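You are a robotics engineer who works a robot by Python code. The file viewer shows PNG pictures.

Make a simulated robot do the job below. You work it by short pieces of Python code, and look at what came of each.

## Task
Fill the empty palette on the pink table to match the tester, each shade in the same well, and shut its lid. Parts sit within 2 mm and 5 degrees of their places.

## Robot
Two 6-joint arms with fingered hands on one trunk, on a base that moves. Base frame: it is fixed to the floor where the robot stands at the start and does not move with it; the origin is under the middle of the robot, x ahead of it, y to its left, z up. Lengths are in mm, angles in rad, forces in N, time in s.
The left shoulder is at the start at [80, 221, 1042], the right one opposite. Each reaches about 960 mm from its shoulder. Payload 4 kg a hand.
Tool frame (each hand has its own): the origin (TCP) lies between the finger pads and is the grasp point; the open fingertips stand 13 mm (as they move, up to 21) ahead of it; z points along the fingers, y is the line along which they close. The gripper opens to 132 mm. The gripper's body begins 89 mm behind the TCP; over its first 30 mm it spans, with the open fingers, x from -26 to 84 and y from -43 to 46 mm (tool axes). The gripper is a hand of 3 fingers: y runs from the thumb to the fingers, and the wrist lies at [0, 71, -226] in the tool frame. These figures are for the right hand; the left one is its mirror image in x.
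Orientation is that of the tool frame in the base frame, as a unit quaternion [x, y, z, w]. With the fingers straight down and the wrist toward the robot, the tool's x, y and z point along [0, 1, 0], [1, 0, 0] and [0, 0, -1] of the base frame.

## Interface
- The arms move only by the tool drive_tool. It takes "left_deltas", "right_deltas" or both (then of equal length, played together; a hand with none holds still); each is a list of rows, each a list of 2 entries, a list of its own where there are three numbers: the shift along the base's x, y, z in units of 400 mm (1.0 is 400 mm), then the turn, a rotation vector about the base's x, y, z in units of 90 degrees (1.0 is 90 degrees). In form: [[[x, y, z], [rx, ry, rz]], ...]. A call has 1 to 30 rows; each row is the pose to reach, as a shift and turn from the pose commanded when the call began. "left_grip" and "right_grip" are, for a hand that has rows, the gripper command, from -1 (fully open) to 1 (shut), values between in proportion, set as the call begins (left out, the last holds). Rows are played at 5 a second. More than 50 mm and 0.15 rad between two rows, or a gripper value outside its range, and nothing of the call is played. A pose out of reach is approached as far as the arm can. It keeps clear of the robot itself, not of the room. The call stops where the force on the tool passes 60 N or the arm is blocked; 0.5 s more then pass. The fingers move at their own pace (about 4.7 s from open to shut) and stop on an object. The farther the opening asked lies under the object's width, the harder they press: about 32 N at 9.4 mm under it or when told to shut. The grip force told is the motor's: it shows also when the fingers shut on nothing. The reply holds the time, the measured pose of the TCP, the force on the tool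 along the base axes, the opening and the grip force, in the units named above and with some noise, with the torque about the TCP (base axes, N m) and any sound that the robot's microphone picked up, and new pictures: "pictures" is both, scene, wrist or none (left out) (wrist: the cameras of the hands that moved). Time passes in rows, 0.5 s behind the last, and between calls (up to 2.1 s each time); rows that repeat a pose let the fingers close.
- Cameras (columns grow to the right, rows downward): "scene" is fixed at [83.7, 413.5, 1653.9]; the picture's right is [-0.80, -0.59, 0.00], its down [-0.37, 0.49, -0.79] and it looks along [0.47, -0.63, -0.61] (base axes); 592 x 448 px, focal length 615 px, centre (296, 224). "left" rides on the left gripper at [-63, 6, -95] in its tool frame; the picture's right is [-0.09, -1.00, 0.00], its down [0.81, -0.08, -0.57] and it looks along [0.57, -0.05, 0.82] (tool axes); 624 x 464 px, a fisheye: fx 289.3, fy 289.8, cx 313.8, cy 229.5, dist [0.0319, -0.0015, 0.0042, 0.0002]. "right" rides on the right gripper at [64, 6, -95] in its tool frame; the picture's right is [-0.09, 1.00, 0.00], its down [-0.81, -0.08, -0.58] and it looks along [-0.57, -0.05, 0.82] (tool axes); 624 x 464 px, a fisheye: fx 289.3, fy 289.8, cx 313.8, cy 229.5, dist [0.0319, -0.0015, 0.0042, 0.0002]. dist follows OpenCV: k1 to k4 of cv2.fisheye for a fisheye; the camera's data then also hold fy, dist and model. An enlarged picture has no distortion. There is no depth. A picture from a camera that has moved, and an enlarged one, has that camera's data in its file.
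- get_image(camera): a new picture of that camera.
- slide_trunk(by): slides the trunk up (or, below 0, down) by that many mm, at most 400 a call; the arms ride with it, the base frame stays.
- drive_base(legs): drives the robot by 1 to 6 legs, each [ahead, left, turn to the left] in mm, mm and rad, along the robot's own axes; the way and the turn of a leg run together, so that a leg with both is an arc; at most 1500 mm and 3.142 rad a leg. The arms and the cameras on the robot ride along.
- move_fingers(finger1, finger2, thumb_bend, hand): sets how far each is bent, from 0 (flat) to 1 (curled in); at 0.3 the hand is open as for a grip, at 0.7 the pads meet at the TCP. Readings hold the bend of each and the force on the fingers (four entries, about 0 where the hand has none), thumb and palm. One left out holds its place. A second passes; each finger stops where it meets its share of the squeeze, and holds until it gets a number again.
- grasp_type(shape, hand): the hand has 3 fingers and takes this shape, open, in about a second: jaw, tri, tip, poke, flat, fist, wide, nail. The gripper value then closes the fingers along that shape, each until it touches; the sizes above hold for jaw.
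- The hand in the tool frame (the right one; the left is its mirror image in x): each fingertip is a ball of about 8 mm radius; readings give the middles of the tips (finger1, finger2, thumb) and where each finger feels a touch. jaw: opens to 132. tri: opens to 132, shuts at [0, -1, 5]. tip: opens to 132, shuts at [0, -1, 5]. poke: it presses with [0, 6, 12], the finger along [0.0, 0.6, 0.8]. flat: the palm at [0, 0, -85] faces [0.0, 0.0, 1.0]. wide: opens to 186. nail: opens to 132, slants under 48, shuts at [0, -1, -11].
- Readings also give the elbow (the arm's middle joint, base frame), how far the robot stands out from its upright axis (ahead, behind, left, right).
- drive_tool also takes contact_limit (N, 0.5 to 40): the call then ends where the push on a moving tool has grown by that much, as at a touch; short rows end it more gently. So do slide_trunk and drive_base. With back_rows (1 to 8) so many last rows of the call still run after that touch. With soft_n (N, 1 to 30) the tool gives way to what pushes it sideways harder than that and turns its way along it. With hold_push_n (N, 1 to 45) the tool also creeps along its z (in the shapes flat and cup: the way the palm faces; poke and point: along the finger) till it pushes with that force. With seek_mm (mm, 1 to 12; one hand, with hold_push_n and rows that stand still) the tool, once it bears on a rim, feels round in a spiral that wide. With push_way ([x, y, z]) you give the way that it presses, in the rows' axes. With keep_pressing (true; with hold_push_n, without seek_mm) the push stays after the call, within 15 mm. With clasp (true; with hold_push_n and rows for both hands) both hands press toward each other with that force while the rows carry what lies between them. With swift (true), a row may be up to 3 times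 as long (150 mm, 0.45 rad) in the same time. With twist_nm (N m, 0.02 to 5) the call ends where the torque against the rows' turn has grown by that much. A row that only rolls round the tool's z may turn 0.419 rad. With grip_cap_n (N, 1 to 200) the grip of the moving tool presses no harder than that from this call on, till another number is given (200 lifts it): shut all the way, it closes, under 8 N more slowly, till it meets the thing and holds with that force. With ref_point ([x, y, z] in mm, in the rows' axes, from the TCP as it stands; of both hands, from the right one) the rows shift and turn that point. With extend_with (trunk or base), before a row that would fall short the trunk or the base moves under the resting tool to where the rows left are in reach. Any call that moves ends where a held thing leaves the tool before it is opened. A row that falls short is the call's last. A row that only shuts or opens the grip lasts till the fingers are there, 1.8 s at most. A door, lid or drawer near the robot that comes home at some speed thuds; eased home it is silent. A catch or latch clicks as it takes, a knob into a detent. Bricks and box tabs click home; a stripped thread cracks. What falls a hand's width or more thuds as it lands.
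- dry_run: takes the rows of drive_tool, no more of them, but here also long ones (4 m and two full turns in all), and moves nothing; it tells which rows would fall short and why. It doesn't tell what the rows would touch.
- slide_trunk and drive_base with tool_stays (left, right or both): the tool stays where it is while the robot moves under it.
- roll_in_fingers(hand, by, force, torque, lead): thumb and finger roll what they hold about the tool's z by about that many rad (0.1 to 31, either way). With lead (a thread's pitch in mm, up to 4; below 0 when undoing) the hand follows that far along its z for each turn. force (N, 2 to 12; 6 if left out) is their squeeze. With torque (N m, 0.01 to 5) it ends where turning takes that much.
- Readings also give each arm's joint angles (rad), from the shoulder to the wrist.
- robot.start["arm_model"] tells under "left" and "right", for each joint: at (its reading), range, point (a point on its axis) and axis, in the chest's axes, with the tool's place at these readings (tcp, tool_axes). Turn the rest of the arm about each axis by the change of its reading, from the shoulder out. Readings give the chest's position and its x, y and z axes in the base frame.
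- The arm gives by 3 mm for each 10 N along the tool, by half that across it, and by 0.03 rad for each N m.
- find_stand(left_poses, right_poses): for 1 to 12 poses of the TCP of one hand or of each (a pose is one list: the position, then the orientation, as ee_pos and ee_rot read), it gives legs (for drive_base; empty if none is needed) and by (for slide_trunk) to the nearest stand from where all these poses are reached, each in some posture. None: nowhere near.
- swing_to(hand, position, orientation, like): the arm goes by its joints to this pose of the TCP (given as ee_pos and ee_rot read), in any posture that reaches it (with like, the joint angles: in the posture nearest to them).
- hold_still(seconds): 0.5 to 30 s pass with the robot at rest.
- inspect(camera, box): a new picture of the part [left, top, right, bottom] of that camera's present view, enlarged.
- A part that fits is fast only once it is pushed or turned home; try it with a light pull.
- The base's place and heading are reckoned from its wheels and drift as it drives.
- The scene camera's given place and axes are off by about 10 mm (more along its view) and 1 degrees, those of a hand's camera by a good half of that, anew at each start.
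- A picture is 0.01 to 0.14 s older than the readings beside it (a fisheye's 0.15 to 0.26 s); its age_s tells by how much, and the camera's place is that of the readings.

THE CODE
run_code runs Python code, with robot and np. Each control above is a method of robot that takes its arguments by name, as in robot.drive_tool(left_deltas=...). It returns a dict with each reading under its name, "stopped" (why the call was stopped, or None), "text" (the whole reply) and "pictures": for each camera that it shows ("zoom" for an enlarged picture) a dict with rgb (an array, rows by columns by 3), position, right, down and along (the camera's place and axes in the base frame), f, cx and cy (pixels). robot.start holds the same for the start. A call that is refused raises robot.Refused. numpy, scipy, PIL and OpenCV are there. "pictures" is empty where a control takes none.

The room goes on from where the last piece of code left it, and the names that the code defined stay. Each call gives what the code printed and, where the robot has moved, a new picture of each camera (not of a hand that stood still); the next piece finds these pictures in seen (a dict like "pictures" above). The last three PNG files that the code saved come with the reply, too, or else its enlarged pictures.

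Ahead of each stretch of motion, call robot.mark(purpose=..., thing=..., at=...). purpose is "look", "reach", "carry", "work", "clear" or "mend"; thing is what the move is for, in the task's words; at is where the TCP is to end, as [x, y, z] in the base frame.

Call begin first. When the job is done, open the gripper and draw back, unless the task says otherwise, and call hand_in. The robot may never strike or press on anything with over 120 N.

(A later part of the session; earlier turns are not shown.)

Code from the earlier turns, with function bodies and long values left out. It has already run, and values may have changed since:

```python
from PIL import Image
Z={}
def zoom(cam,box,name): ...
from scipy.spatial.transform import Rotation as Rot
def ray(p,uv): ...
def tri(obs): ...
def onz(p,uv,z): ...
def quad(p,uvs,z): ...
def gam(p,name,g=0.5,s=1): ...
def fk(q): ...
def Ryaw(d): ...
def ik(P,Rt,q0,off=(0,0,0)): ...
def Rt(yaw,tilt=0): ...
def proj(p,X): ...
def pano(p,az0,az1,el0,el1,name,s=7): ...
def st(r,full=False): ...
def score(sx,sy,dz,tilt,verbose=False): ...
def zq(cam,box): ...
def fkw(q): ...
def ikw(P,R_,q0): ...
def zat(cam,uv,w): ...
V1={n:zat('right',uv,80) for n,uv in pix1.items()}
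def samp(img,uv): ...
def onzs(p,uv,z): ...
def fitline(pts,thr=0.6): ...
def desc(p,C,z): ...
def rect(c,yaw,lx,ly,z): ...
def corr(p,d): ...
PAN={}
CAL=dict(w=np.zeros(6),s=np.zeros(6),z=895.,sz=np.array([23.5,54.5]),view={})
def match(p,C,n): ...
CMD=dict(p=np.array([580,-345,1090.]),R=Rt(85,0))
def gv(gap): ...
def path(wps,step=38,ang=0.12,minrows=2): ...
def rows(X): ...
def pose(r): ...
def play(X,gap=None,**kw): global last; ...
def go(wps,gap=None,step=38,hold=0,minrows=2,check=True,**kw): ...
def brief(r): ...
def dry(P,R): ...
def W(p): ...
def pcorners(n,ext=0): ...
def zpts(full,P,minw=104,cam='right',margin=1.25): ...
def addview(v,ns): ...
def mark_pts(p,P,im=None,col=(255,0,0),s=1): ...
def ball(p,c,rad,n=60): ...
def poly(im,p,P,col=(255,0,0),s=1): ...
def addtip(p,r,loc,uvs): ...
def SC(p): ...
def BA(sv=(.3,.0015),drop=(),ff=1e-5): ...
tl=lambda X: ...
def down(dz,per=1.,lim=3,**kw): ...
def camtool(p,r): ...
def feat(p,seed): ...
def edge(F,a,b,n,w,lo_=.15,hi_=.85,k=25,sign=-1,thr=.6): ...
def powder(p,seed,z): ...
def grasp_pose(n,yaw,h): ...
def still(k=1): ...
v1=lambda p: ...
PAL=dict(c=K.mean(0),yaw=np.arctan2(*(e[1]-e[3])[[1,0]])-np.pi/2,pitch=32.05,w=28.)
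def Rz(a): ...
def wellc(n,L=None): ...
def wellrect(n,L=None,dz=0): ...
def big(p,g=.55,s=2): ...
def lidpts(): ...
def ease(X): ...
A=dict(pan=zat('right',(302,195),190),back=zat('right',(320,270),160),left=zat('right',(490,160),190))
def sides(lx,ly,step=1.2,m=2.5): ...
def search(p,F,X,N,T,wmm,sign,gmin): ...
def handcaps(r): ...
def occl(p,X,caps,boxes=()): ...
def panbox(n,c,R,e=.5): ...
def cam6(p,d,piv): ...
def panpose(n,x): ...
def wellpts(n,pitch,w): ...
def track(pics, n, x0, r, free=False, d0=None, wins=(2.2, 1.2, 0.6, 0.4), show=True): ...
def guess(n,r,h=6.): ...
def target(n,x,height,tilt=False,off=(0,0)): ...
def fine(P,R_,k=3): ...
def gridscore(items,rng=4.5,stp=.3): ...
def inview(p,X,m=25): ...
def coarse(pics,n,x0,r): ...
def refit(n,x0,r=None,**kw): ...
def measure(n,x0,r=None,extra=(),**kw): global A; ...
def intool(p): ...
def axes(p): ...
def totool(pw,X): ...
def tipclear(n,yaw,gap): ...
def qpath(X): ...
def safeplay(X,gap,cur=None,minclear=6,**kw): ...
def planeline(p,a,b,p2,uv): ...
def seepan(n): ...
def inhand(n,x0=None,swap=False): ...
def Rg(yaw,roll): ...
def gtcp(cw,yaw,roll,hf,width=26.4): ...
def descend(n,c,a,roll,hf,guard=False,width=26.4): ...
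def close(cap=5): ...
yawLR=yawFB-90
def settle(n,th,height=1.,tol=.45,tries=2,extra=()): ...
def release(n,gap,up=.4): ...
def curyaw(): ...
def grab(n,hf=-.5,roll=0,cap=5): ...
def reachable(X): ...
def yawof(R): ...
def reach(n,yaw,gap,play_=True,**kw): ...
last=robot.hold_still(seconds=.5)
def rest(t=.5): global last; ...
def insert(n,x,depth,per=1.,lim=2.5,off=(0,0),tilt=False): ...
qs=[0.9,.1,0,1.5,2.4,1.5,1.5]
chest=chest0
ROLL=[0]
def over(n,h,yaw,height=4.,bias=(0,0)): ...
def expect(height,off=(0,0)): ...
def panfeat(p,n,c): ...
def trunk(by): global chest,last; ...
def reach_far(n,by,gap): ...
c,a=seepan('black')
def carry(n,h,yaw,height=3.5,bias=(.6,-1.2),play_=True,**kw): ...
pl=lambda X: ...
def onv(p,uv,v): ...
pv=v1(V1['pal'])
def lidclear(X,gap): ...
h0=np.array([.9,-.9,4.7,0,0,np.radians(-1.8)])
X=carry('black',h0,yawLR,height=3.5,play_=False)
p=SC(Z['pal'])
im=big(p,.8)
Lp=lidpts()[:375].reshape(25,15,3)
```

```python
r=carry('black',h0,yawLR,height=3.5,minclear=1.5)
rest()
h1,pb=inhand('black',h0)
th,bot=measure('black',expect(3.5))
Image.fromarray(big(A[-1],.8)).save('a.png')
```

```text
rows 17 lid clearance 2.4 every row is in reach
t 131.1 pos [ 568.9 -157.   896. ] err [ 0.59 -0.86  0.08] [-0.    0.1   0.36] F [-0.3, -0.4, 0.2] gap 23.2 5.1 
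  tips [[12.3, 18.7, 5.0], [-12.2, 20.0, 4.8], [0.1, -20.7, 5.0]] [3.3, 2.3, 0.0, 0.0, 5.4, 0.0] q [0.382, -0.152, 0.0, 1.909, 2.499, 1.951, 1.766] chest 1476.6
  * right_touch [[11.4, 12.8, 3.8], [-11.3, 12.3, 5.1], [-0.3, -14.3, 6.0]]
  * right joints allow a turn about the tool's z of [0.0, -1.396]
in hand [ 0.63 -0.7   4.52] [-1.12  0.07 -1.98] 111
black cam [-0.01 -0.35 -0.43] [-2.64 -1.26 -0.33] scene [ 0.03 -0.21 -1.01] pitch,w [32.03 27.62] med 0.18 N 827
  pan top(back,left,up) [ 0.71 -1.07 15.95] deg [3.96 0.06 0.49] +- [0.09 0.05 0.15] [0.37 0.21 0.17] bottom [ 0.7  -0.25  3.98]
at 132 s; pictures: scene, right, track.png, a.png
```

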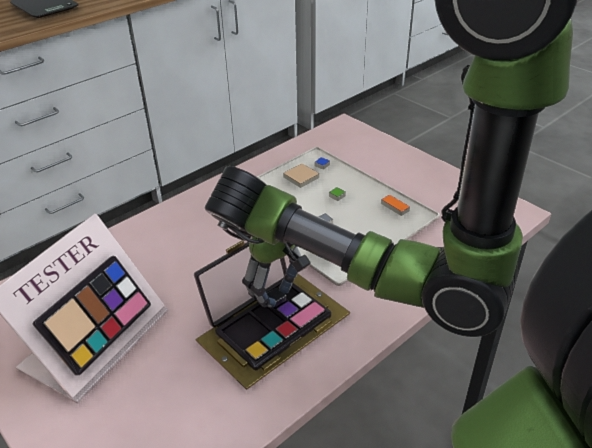

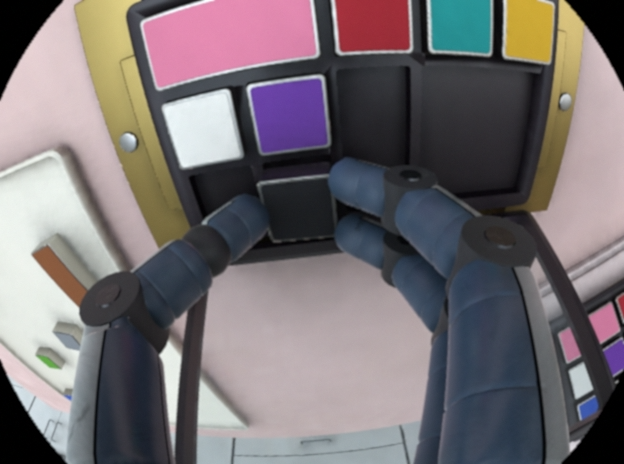

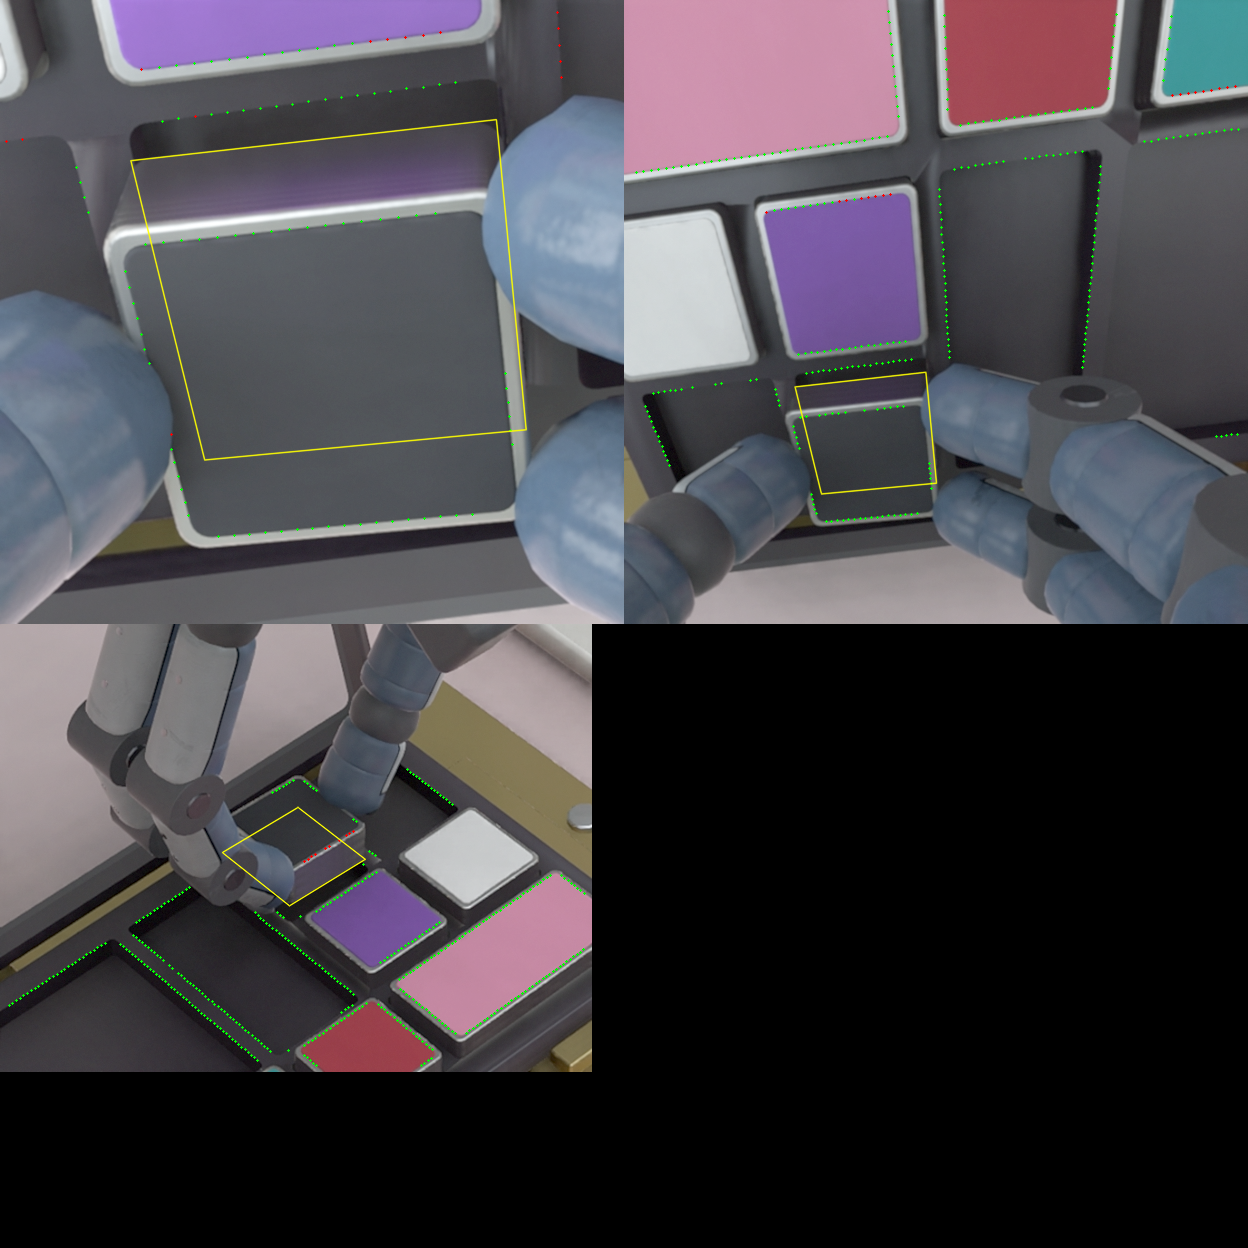

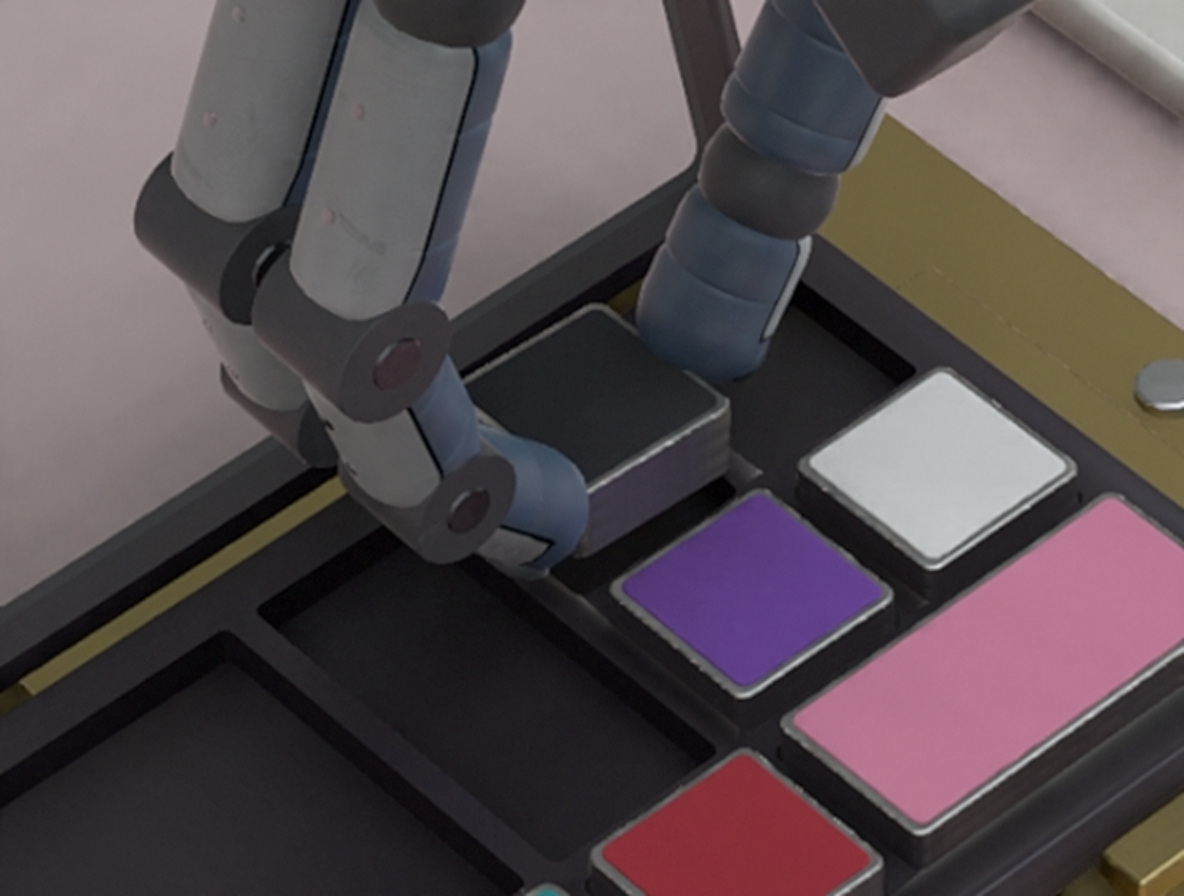

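```python
xn=insert('black',th[12:18],1.8,off=(0,-.05))
rest();th,bot=measure('black',xn)
if bot[2]<-.9: th,ok=release('black',33,up=0)
```

```text
t 133.1 pos [ 567.4 -155.   890.3] err [-0.26  0.83  0.15] [-0.21  0.26  0.06] F [-0.6, -0.2, -0.4] gap 23.3 4.6 
  tips [[12.4, 19.4, 5.6], [-12.2, 20.0, 4.8], [0.1, -20.7, 5.0]] [2.8, 2.9, 0.0, 0.0, 5.4, 0.0] q [0.379, -0.152, 0.0, 1.89, 2.503, 1.948, 1.792] chest 1476.6
  * right_touch [[11.0, 12.6, 6.2], [-12.3, 13.6, 4.9], [-0.3, -14.5, 6.4]]
  * right joints allow a turn about the tool's z of [0.0, -1.396]
black cam [-0.54  2.12  0.02] [-0.82 -0.86 -1.78] scene [ 0.06 -0.26 -1.08] pitch,w [32.03 27.62] med 0.16 N 750
  pan top(back,left,up) [-0.57 -0.18  9.75] deg [ 3.92 -1.64 -0.75] +- [0.08 0.04 0.15] [0.36 0.21 0.16] bottom [-0.22  0.64 -2.22]
t 134.5 pos [ 567.3 -155.   890.3] err [-0.36  0.83  0.15] [-0.21  0.26  0.06] F [0.7, -0.4, -0.1] gap 30.5 0.1 
  tips [[11.9, 24.5, 6.5], [-12.0, 24.5, 4.9], [0.3, -24.9, 5.1]] [0.0, 0.0, 0.0, 0.0, 0.0, 0.0] q [0.379, -0.152, 0.0, 1.89, 2.505, 1.95, 1.792] chest 1476.6
  * left_mean force [0.04, -0.09, 0.02]
  * right_mean force [-0.15, 0.05, -0.06]
  * right joints allow a turn about the tool's z of [0.0, -1.396]
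black cam [-0.47  2.17  0.03] [-1.4  -1.9  -1.22] scene [ 0.06 -0.24 -1.05] pitch,w [32.03 27.62] med 0.2 N 872
  pan top(back,left,up) [-0.14 -0.36  5.78] deg [-0.02 -0.3  -0.04] +- [0.06 0.03 0.11] [0.31 0.18 0.12] bottom [-0.08 -0.36 -6.22]
seated
at 135 s; pictures: scene, right, track.png
```

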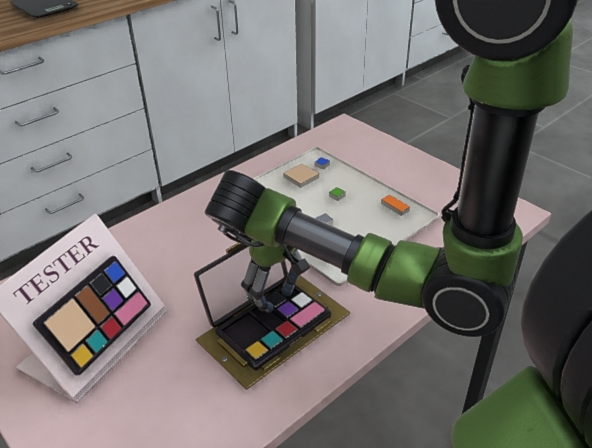

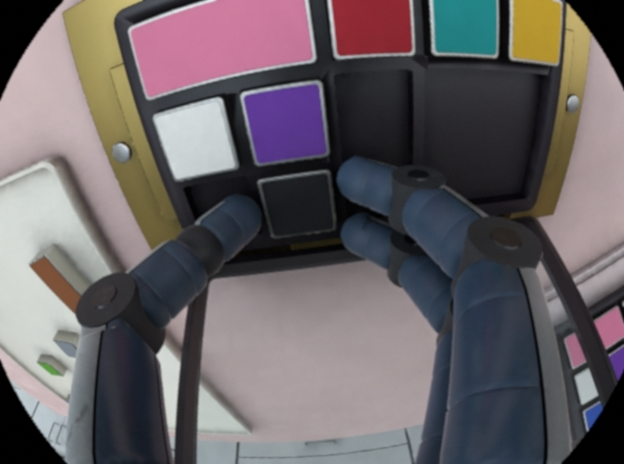

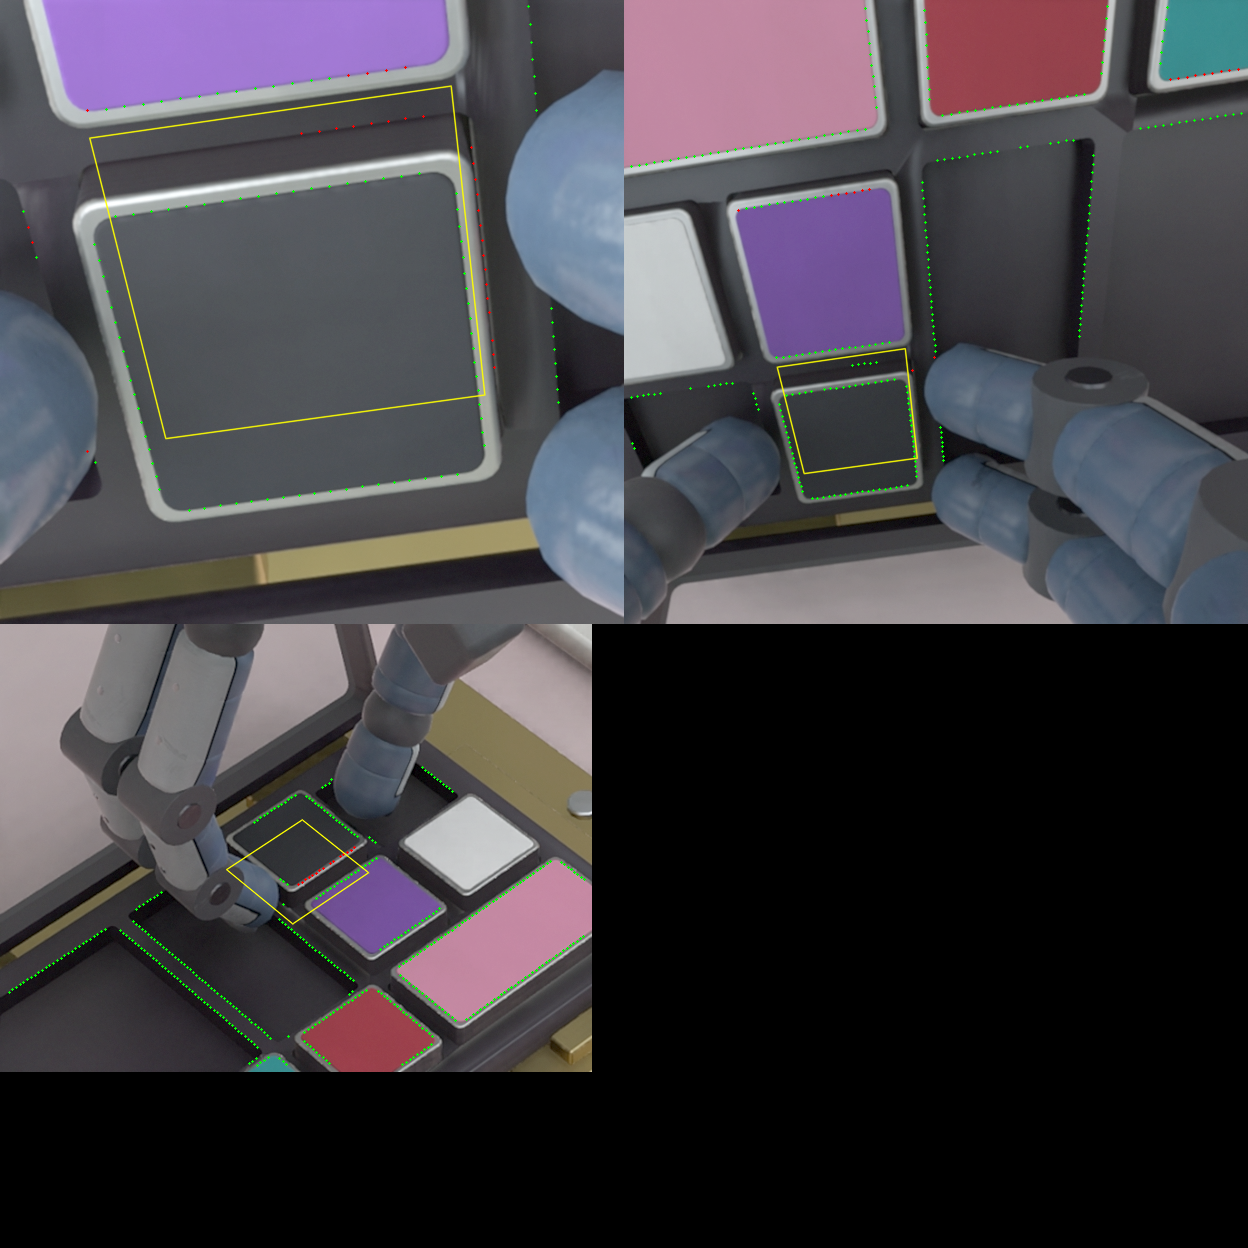

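```python
def reach(n,yaw,gap,play_=True,**kw):
    R_=Rt(yaw);P=np.r_[PAN[n][:2],CAL['z']+5];c0=CMD['p'].copy();y0=curyaw()
    w=[(c0+[-1,-1,17],CMD['R']),([min(c0[0]-12,538),min(c0[1]-45,-205),926],Rg(y0+2,ROLL[0]*.7))]
    m=np.array([555,-300,934.]);d=P-m;d[2]=0;L=np.linalg.norm(d)
    if L>60: w.append((m,Rt(y0+(yaw-y0)*.3)))
    else: w.append((P+[-14,32,42],R_))
    if L>110: w.append((P-d/L*40+[0,0,45],Rt(yaw+(y0-yaw)*.1)))
    X=ease(path(w+[(P+[0,0,14],R_)],ang=.14))
    if not play_: return X
    robot.mark(purpose='reach',thing=n+' pan',at=P.tolist())
    return safeplay(X,gap,**kw)
n='blue';r=reach(n,90+np.degrees(PAN[n][2]),None,minclear=1.5)
rest();h0=grab(n,hf=.3)
```

```text
rows 18 lid clearance 5.7 every row is in reach
t 139.2 pos [ 759.  -569.   895.6] err [0.08 0.21 0.35] [ 0.    0.23 -0.24] F [0.4, 0.8, -0.2] gap 31.9 0.1 
  tips [[12.4, 24.9, 4.9], [-12.0, 24.5, 4.9], [0.3, -24.9, 5.1]] [0.1, 0.1, 0.0, 0.1, 0.1, 0.0] q [1.159, 0.703, 0.0, 0.705, 2.489, 1.073, 1.197] chest 1477.0
  * right joints allow a turn about the tool's z of [0.349, -0.524]
blue seen at [-0.08  0.47] 0.1 0.02 N 108 / 108 in tool [-0.26  0.1  18.62] -0.19
shift [  0.26   0.1  -13.22]
t 140.7 pos [ 759.3 -570.4  882.6] err [ 0.11 -1.28  0.57] [ 0.    0.23 -0.32] F [-0.3, 0.8, -0.3] gap 31.9 0.0 
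  tips [[12.4, 24.9, 4.9], [-12.0, 24.5, 4.9], [0.3, -24.9, 5.1]] [0.0, 0.0, 0.0, 0.0, 0.1, 0.0] q [1.159, 0.73, 0.0, 0.62, 2.468, 1.026, 1.241] chest 1477.0
  * right joints allow a turn about the tool's z of [0.175, -0.524]
t 141.8 pos [ 759.3 -570.5  882.6] err [ 0.11 -1.38  0.57] [ 0.    0.23 -0.32] F [0.0, 0.0, 0.5] gap 23.8 5.1 
  tips [[12.5, 21.4, 4.9], [-11.9, 19.9, 4.6], [-0.4, -19.1, 4.3]] [2.1, 2.2, 0.0, 0.0, 4.0, 0.0] q [1.159, 0.73, 0.0, 0.618, 2.468, 1.026, 1.241] chest 1477.0
  * left_mean force [-0.09, -0.08, -0.1]
  * right_mean force [0.08, -0.07, 0.17]
  * right_touch [[12.0, 13.9, 6.2], [-10.1, 13.7, 5.6], [0.3, -13.3, 6.1]]
  * right joints allow a turn about the tool's z of [0.175, -0.524]
in hand [-0.12  0.39  5.75] [-0.42 -0.61  0.61] 115
at 142 s; pictures: scene, right, pan.png, a.png
```

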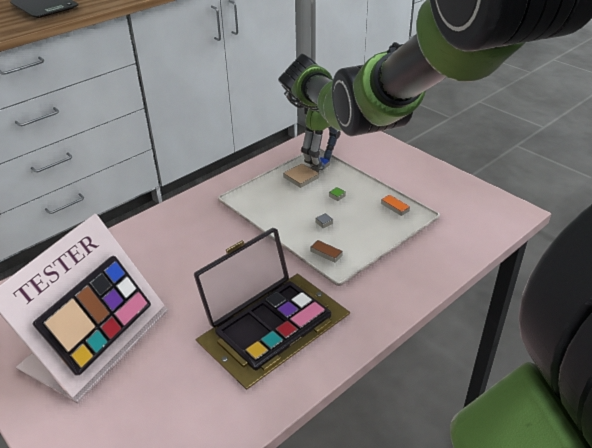

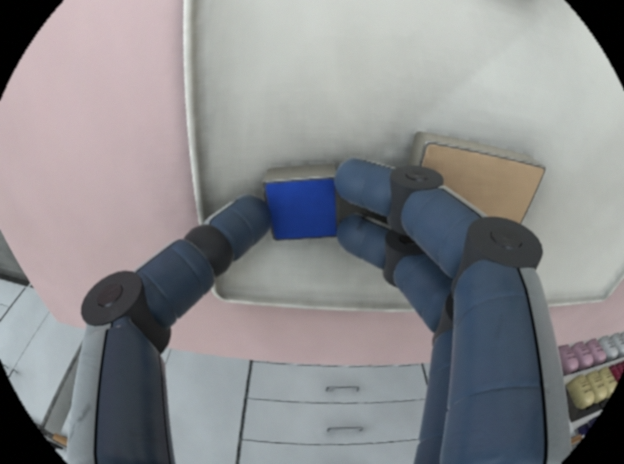

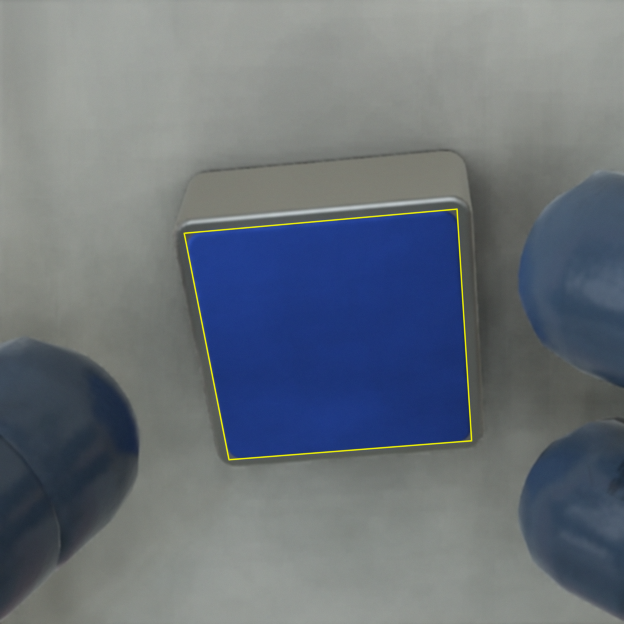

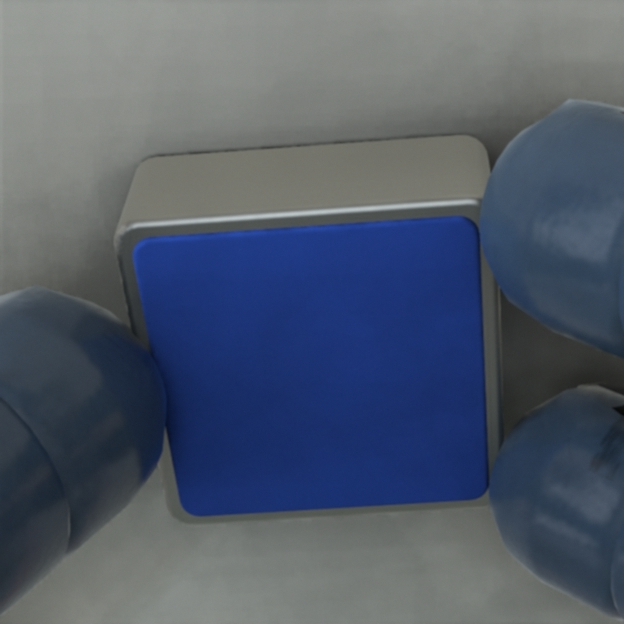

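```python
ROLL[0]=8
r=carry('blue',h0,yawLR,height=4.5,bias=(.1,-1.4),minclear=1.5)
rest()
h1,pb=inhand('blue',h0)
th,bot=measure('blue',expect(4.5))
```

```text
rows 17 lid clearance 4.9 every row is in reach
t 146.2 pos [ 561.7 -190.   898.9] err [1.24 0.37 1.18] [-0.13  0.44 -0.08] F [0.3, -0.7, 0.4] gap 23.7 4.4 
  tips [[11.8, 19.8, 5.4], [-11.9, 19.9, 4.6], [0.5, -20.2, 4.4]] [2.2, 2.3, 0.1, 0.1, 4.2, 0.0] q [0.543, -0.199, 0.0, 1.97, 2.569, 1.841, 1.62] chest 1476.9
  * right_touch [[11.7, 13.4, 7.5], [-11.2, 13.7, 7.0], [0.5, -12.4, 6.5]]
  * right joints allow a turn about the tool's z of [0.175, -1.047]
in hand [-0.17  0.2   5.82] [ 0.62 -0.54  0.51] 110
blue cam [ 0.02  1.67 -0.36] [-2.74  0.54  1.23] scene [ 0.06 -0.21 -0.95] pitch,w [32.03 27.62] med 0.19 N 716
  pan top(back,left,up) [-0.03 -2.28 16.86] deg [ 7.02 -0.47  0.02] +- [0.08 0.05 0.15] [0.37 0.2  0.18] bottom [ 0.07 -0.81  4.95]
at 147 s; pictures: scene, right, track.png
```

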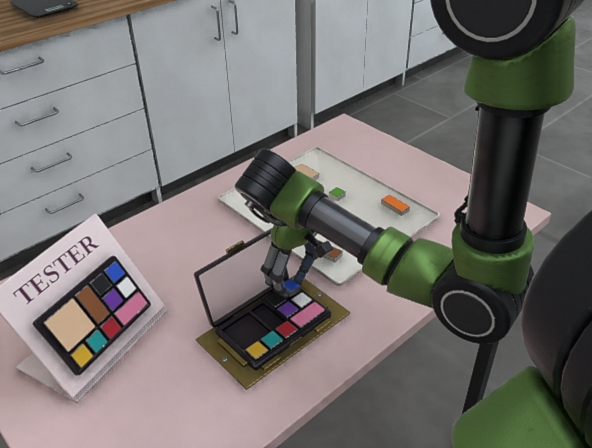

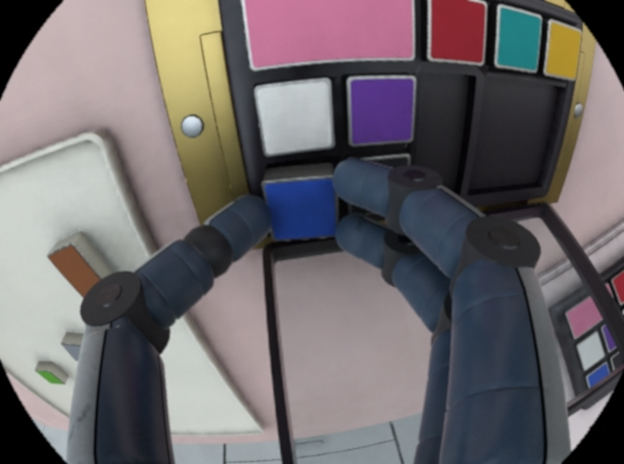

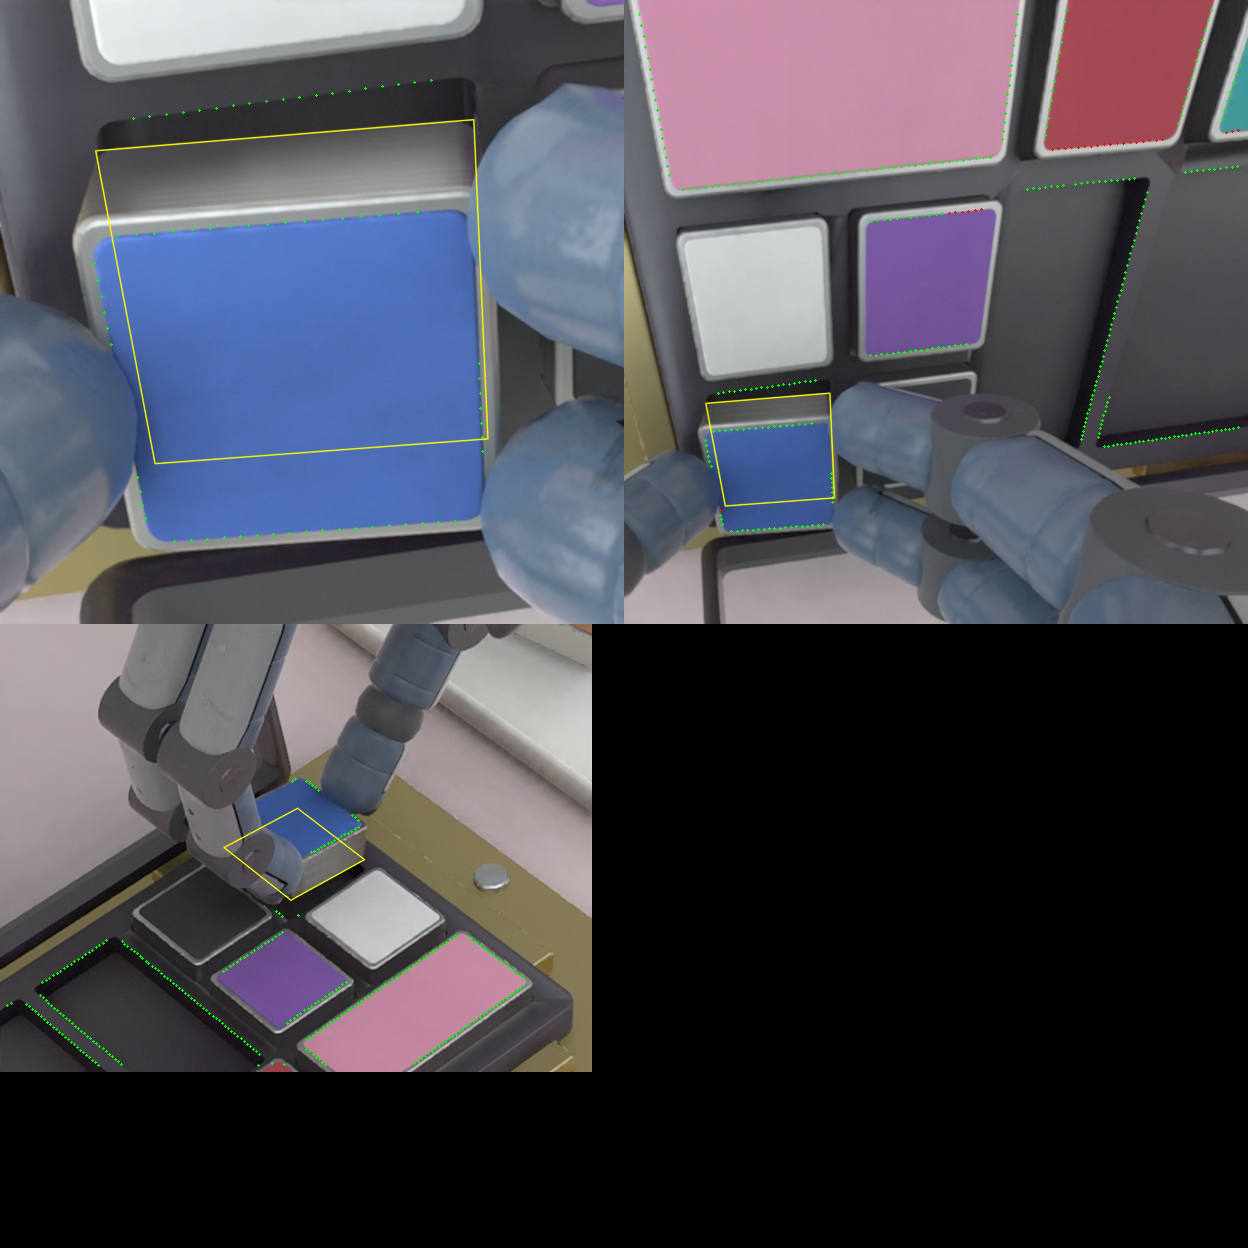

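```python
xn=insert('blue',th[12:18],0.1,off=(.05,-.2))
rest();brief(last);th,bot=measure('blue',xn)
if bot[2]<.6 and abs(bot[0])<.65 and -.7<bot[1]<.3: th,ok=release('blue',33,up=0)
```

```text
t 147.8 pos [ 562.3 -190.5  892.2] err [ 1.75 -0.74 -0.47] [-0.13  0.44 -0.08] F [0.3, 0.2, -0.1] gap 23.7 5.0 
  tips [[11.8, 19.8, 5.4], [-11.9, 19.9, 4.6], [0.5, -20.2, 4.4]] [2.1, 2.4, 0.1, 0.0, 4.3, 0.0] q [0.543, -0.199, 0.0, 1.953, 2.571, 1.827, 1.63] chest 1476.9
  * right_touch [[12.3, 14.1, 7.2], [-12.1, 13.3, 7.4], [0.3, -13.1, 5.9]]
  * right joints allow a turn about the tool's z of [0.175, -1.047]
t 148.3 pos [ 562.5 -190.3  892.1] err [ 1.95 -0.54 -0.57] [-0.13  0.44 -0.08] F [0.2, -0.4, -0.2] gap 23.7 5.1 
  tips [[11.8, 19.8, 5.4], [-11.9, 19.9, 4.6], [0.5, -20.2, 4.4]] [2.3, 2.4, 0.0, 0.1, 4.3, 0.0] q [0.541, -0.199, 0.0, 1.953, 2.571, 1.827, 1.63] chest 1476.9
  * left_mean force [-0.02, -0.67, -0.25]
  * right_mean force [0.28, -0.21, -0.17]
  * right_touch [[11.1, 14.1, 7.0], [-10.9, 15.0, 6.9], [-1.0, -12.8, 6.1]]
blue cam [-0.12  1.42  0.34] [-1.38 -1.2  -0.32] scene [ 0.03 -0.18 -0.9 ] pitch,w [32.03 27.62] med 0.16 N 695
  pan top(back,left,up) [ 0.32 -1.4  11.18] deg [ 7.09 -0.48  0.07] +- [0.08 0.05 0.15] [0.39 0.2  0.19] bottom [ 0.42  0.08 -0.72]
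t 149.5 pos [ 562.5 -190.4  892.1] err [ 1.95 -0.64 -0.57] [-0.13  0.44 -0.08] F [-0.7, -0.4, 0.9] gap 32.0 0.1 
  tips [[11.9, 24.3, 5.6], [-12.0, 25.1, 4.4], [1.0, -25.6, 4.5]] [0.0, 0.0, 0.0, 0.1, 0.0, 0.0] q [0.543, -0.199, 0.0, 1.953, 2.571, 1.827, 1.63] chest 1476.9
  * left_mean force [0.08, -0.02, 0.03]
  * right_mean force [0.16, -0.33, 0.05]
  * right joints allow a turn about the tool's z of [0.175, -1.047]
blue cam [-0.11  1.45  0.28] [-1.52 -1.21 -0.26] scene [ 0.03 -0.18 -0.91] pitch,w [32.03 27.62] med 0.17 N 760
  pan top(back,left,up) [ 0.   -0.26  5.86] deg [-0.   -0.44 -0.3 ] +- [0.05 0.04 0.1 ] [0.32 0.17 0.13] bottom [ 0.1  -0.26 -6.14]
seated
at 150 s; pictures: scene, right, track.png
```

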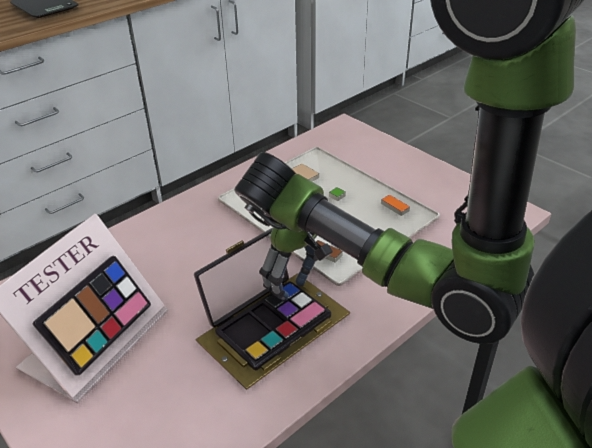

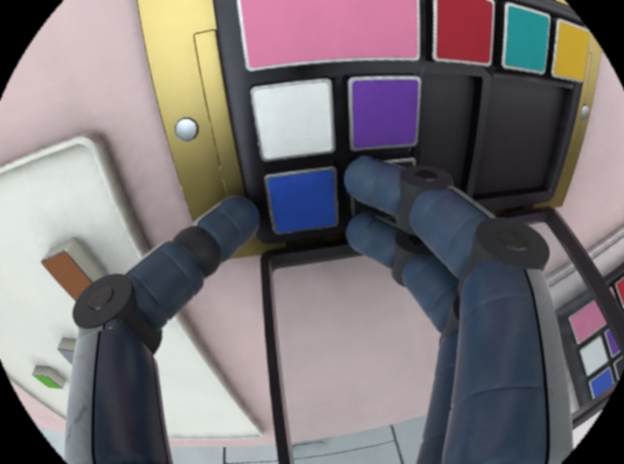

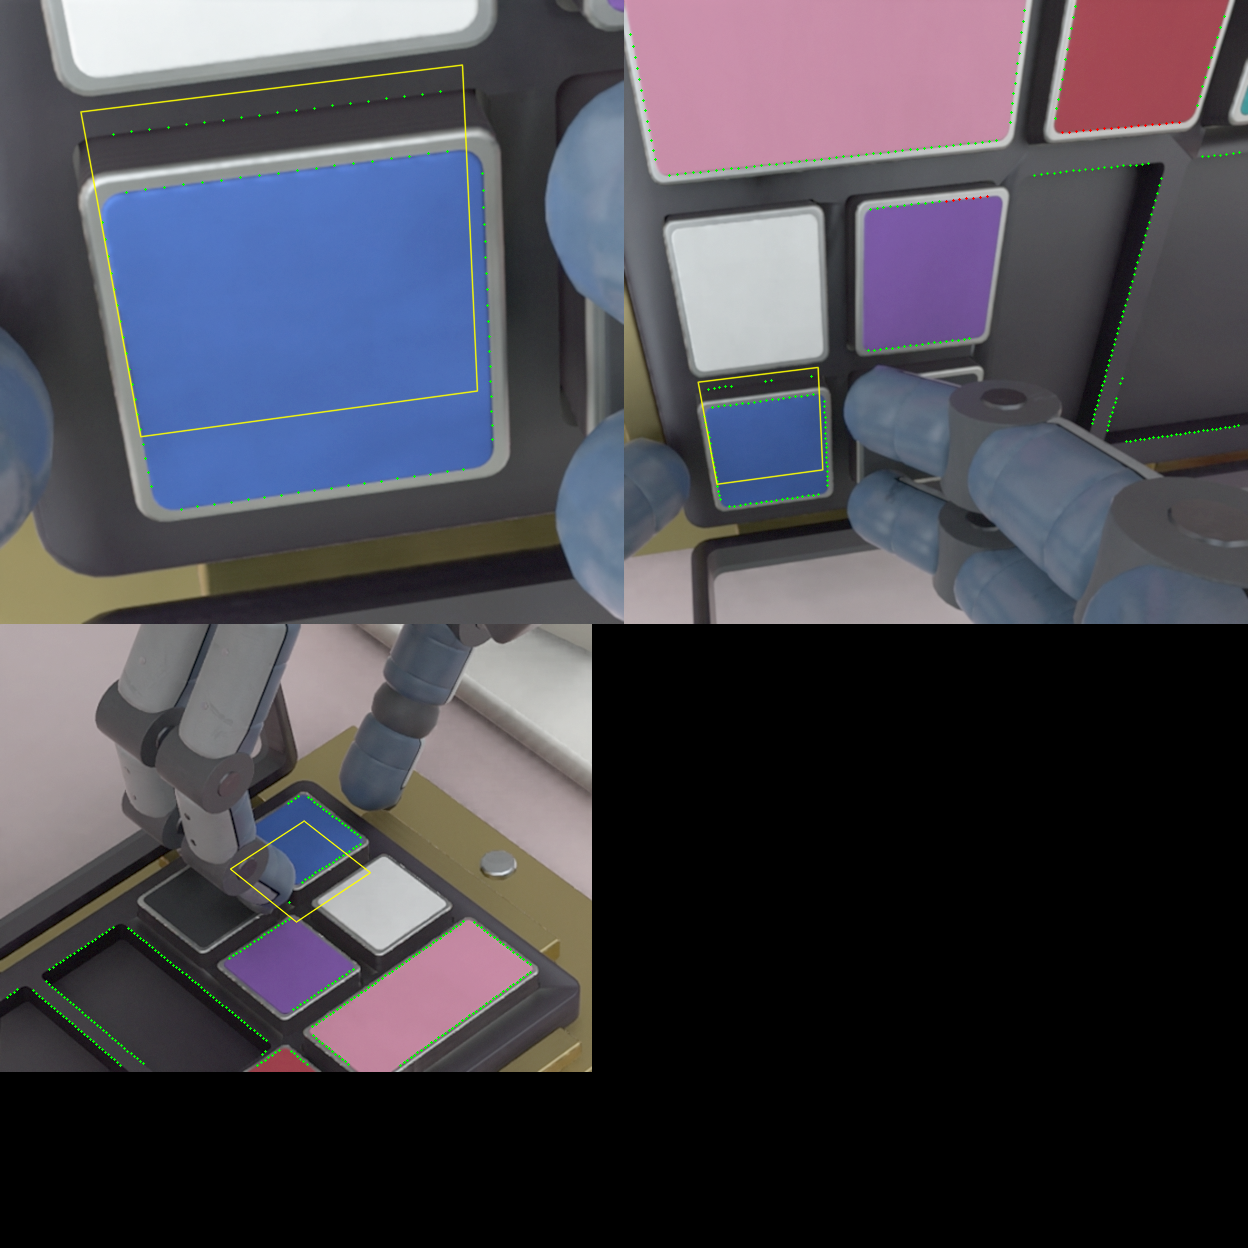

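```python
n='brown';r=reach(n,90+np.degrees(PAN[n][2]),None,minclear=1.5)
rest();h0=grab(n,hf=.3)
c1=np.array(last['chest position'])
for dz in (35,40,45,50):
    chest=c1+[0,0,dz]
    print(dz,'beige pick',ikw(np.r_[PAN['beige'][:2],881.5],Rt(79.2),qs),'brown put',[ikw(wellc('brown')+[0,0,h],Rg(yawLR,ro)@Rz(-h0[5]),qs)[0][5].round(3).item() for h,ro in ((22,-4.5),(35,-4.5),(35,-2))])
chest=c1
```

```text
rows 9 lid clearance 7.6 every row is in reach
t 151.7 pos [ 576.3 -322.9  895.9] err [ 0.88 -1.36  0.65] [ 0.11  0.23 -0.29] F [-0.4, -0.1, -1.0] gap 32.2 0.0 
  tips [[11.9, 24.3, 5.6], [-12.0, 25.1, 4.4], [-0.6, -26.1, 3.1]] [0.0, 0.0, 0.0, 0.1, 0.1, 0.0] q [0.853, -0.141, 0.0, 1.885, 2.482, 1.518, 1.225] chest 1476.9
  * right joints allow a turn about the tool's z of [0.698, -0.698]
brown seen at [-0.8   0.46] 0.04 -0.43 N 188 / 188 in tool [ 0.    0.26 18.52] -0.23
shift [ -0.     0.26 -13.12]
t 153.2 pos [ 575.8 -321.7  883.7] err [ 0.39 -0.42  1.58] [0.11 0.34 0.28] F [-0.1, 0.3, 0.1] gap 32.2 0.1 
  tips [[11.9, 24.3, 5.6], [-12.0, 25.1, 4.4], [-0.6, -26.1, 3.1]] [0.1, 0.1, 0.0, 0.0, 0.0, 0.0] q [0.852, -0.145, 0.0, 1.854, 2.482, 1.485, 1.241] chest 1476.9
  * right joints allow a turn about the tool's z of [0.873, -0.698]
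t 154.5 pos [ 575.5 -321.6  883.5] err [ 0.09 -0.32  1.38] [0.11 0.34 0.16] F [-0.4, -1.0, -0.9] gap 22.7 4.7 
  tips [[11.5, 18.9, 6.5], [-11.9, 19.4, 5.5], [-0.2, -20.6, 3.4]] [2.8, 2.1, 0.0, 0.0, 4.7, 0.0] q [0.852, -0.145, 0.0, 1.854, 2.48, 1.485, 1.241] chest 1476.9
  * left_mean force [-0.05, 0.02, -0.35]
  * right_mean force [-0.2, -0.05, 0.24]
  * right_touch [[10.7, 12.7, 7.5], [-12.0, 13.0, 7.1], [-0.3, -13.1, 7.3]]
  * right joints allow a turn about the tool's z of [0.873, -0.698]
in hand [-0.43 -1.24  6.2 ] [-0.66 -0.34 -0.39] 201
35 beige pick (array([1.04, 0.74, 0.  , 0.48, 2.39, 1.11, 1.59]), np.float64(4.195293685935438e-23)) brown put [2.0, 2.007, 2.006]
40 beige pick (array([1.04, 0.77, 0.  , 0.41, 2.37, 1.08, 1.62]), np.float64(1.0314981559541609e-25)) brown put [1.989, 2.007, 1.995]
45 beige pick (array([1.04, 0.82, 0.  , 0.29, 2.35, 1.04, 1.67]), np.float64(1.472811721828553e-25)) brown put [1.978, 2.007, 1.983]
50 beige pick (array([1.04, 0.85, 0.  , 0.21, 2.33, 1.  , 1.71]), np.float64(1.9393558251691152)) brown put [1.967, 1.996, 1.972]
at 155 s; pictures: scene, right, pan.png, a.png
```

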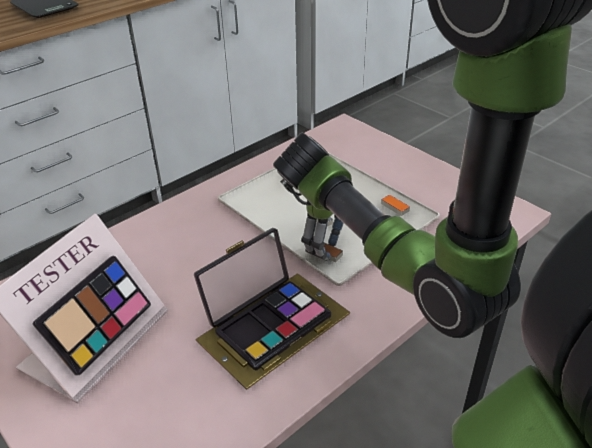

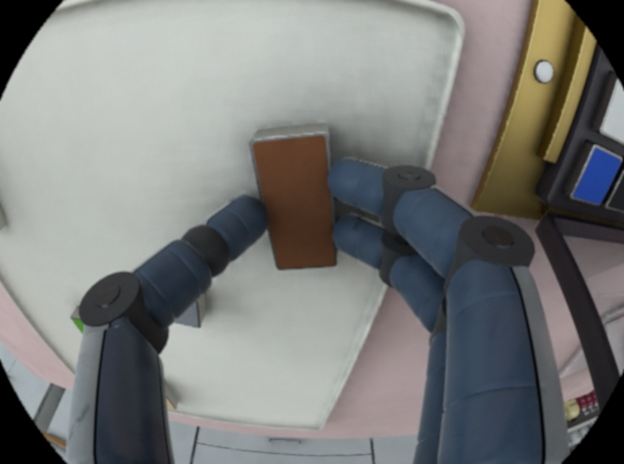

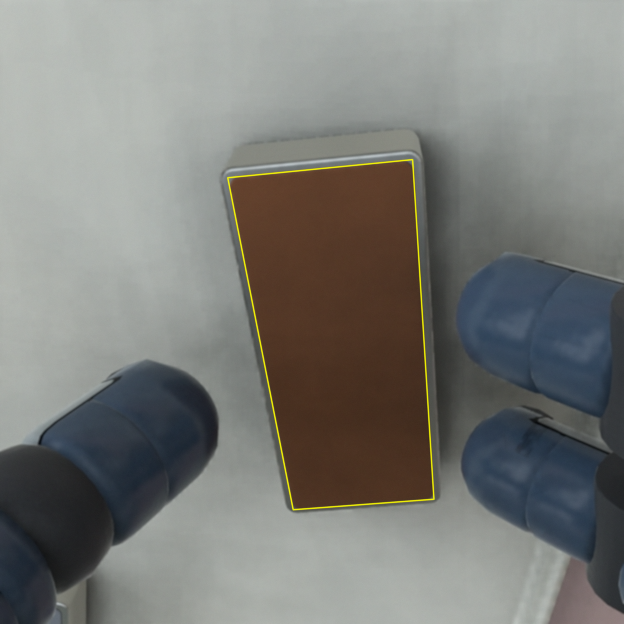

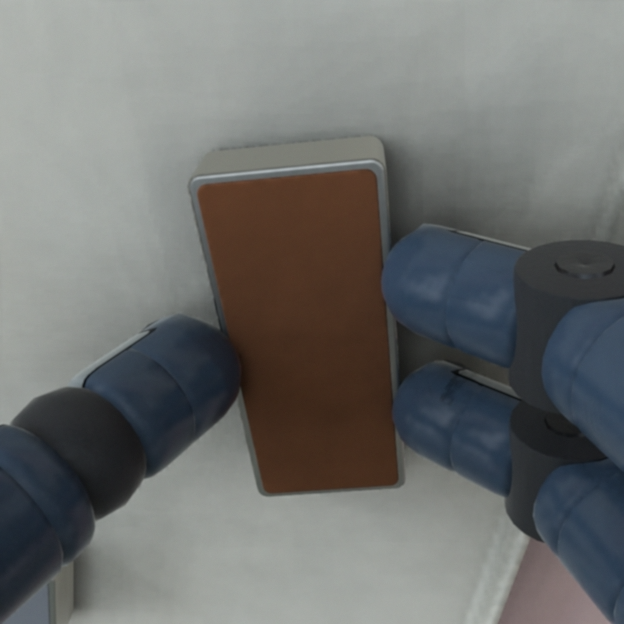

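```python
robot.mark(purpose='carry',thing='brown pan',at=(wellc('brown')+[0,0,17]).tolist())
r=play(fine(CMD['p']+[0,0,6],CMD['R']));brief(r)
rest();h1,pb=inhand('brown',h0);brief(last)
print(h1-h0)
```

```text
t 155.7 pos [ 575.7 -321.   887.9] err [ 0.29  0.28 -0.22] [0.11 0.34 0.05] F [0.4, 0.1, -0.8] gap 19.3 5.2 
  tips [[13.1, 15.5, 5.7], [-12.7, 16.0, 4.0], [0.4, -15.6, 2.9]] [1.3, 0.7, 0.0, 0.0, 2.2, 0.0] q [0.853, -0.145, 0.0, 1.868, 2.482, 1.496, 1.23] chest 1476.9
  * right_touch [[11.4, 8.8, 6.0], [-11.2, 8.6, 5.4], [4.0, -16.4, 13.3]]
  * right joints allow a turn about the tool's z of [0.698, -0.698]
in hand [-0.54 -4.62  8.33] [-14.89   0.21  -0.47] 186
t 156.2 pos [ 575.8 -321.1  887.9] err [ 0.39  0.18 -0.22] [0.11 0.34 0.05] F [-0.4, 0.9, -0.4] gap 18.7 4.6 
  tips [[13.1, 15.5, 5.7], [-12.2, 16.0, 4.9], [0.4, -15.6, 2.9]] [1.6, 1.2, 0.1, 0.0, 3.1, 0.0] q [0.853, -0.145, 0.0, 1.868, 2.482, 1.496, 1.23] chest 1476.9
  * left_mean force [0.14, -0.08, 0.22]
  * right_mean force [0.22, -0.23, -0.18]
  * right_touch [[11.5, 8.8, 5.6], [-11.7, 8.6, 6.4], [3.0, -17.5, 13.2]]
[-0.1  -3.38  2.13 -0.25  0.01 -0.  ]
at 156 s; pictures: scene, right, 423_zoom.png
```

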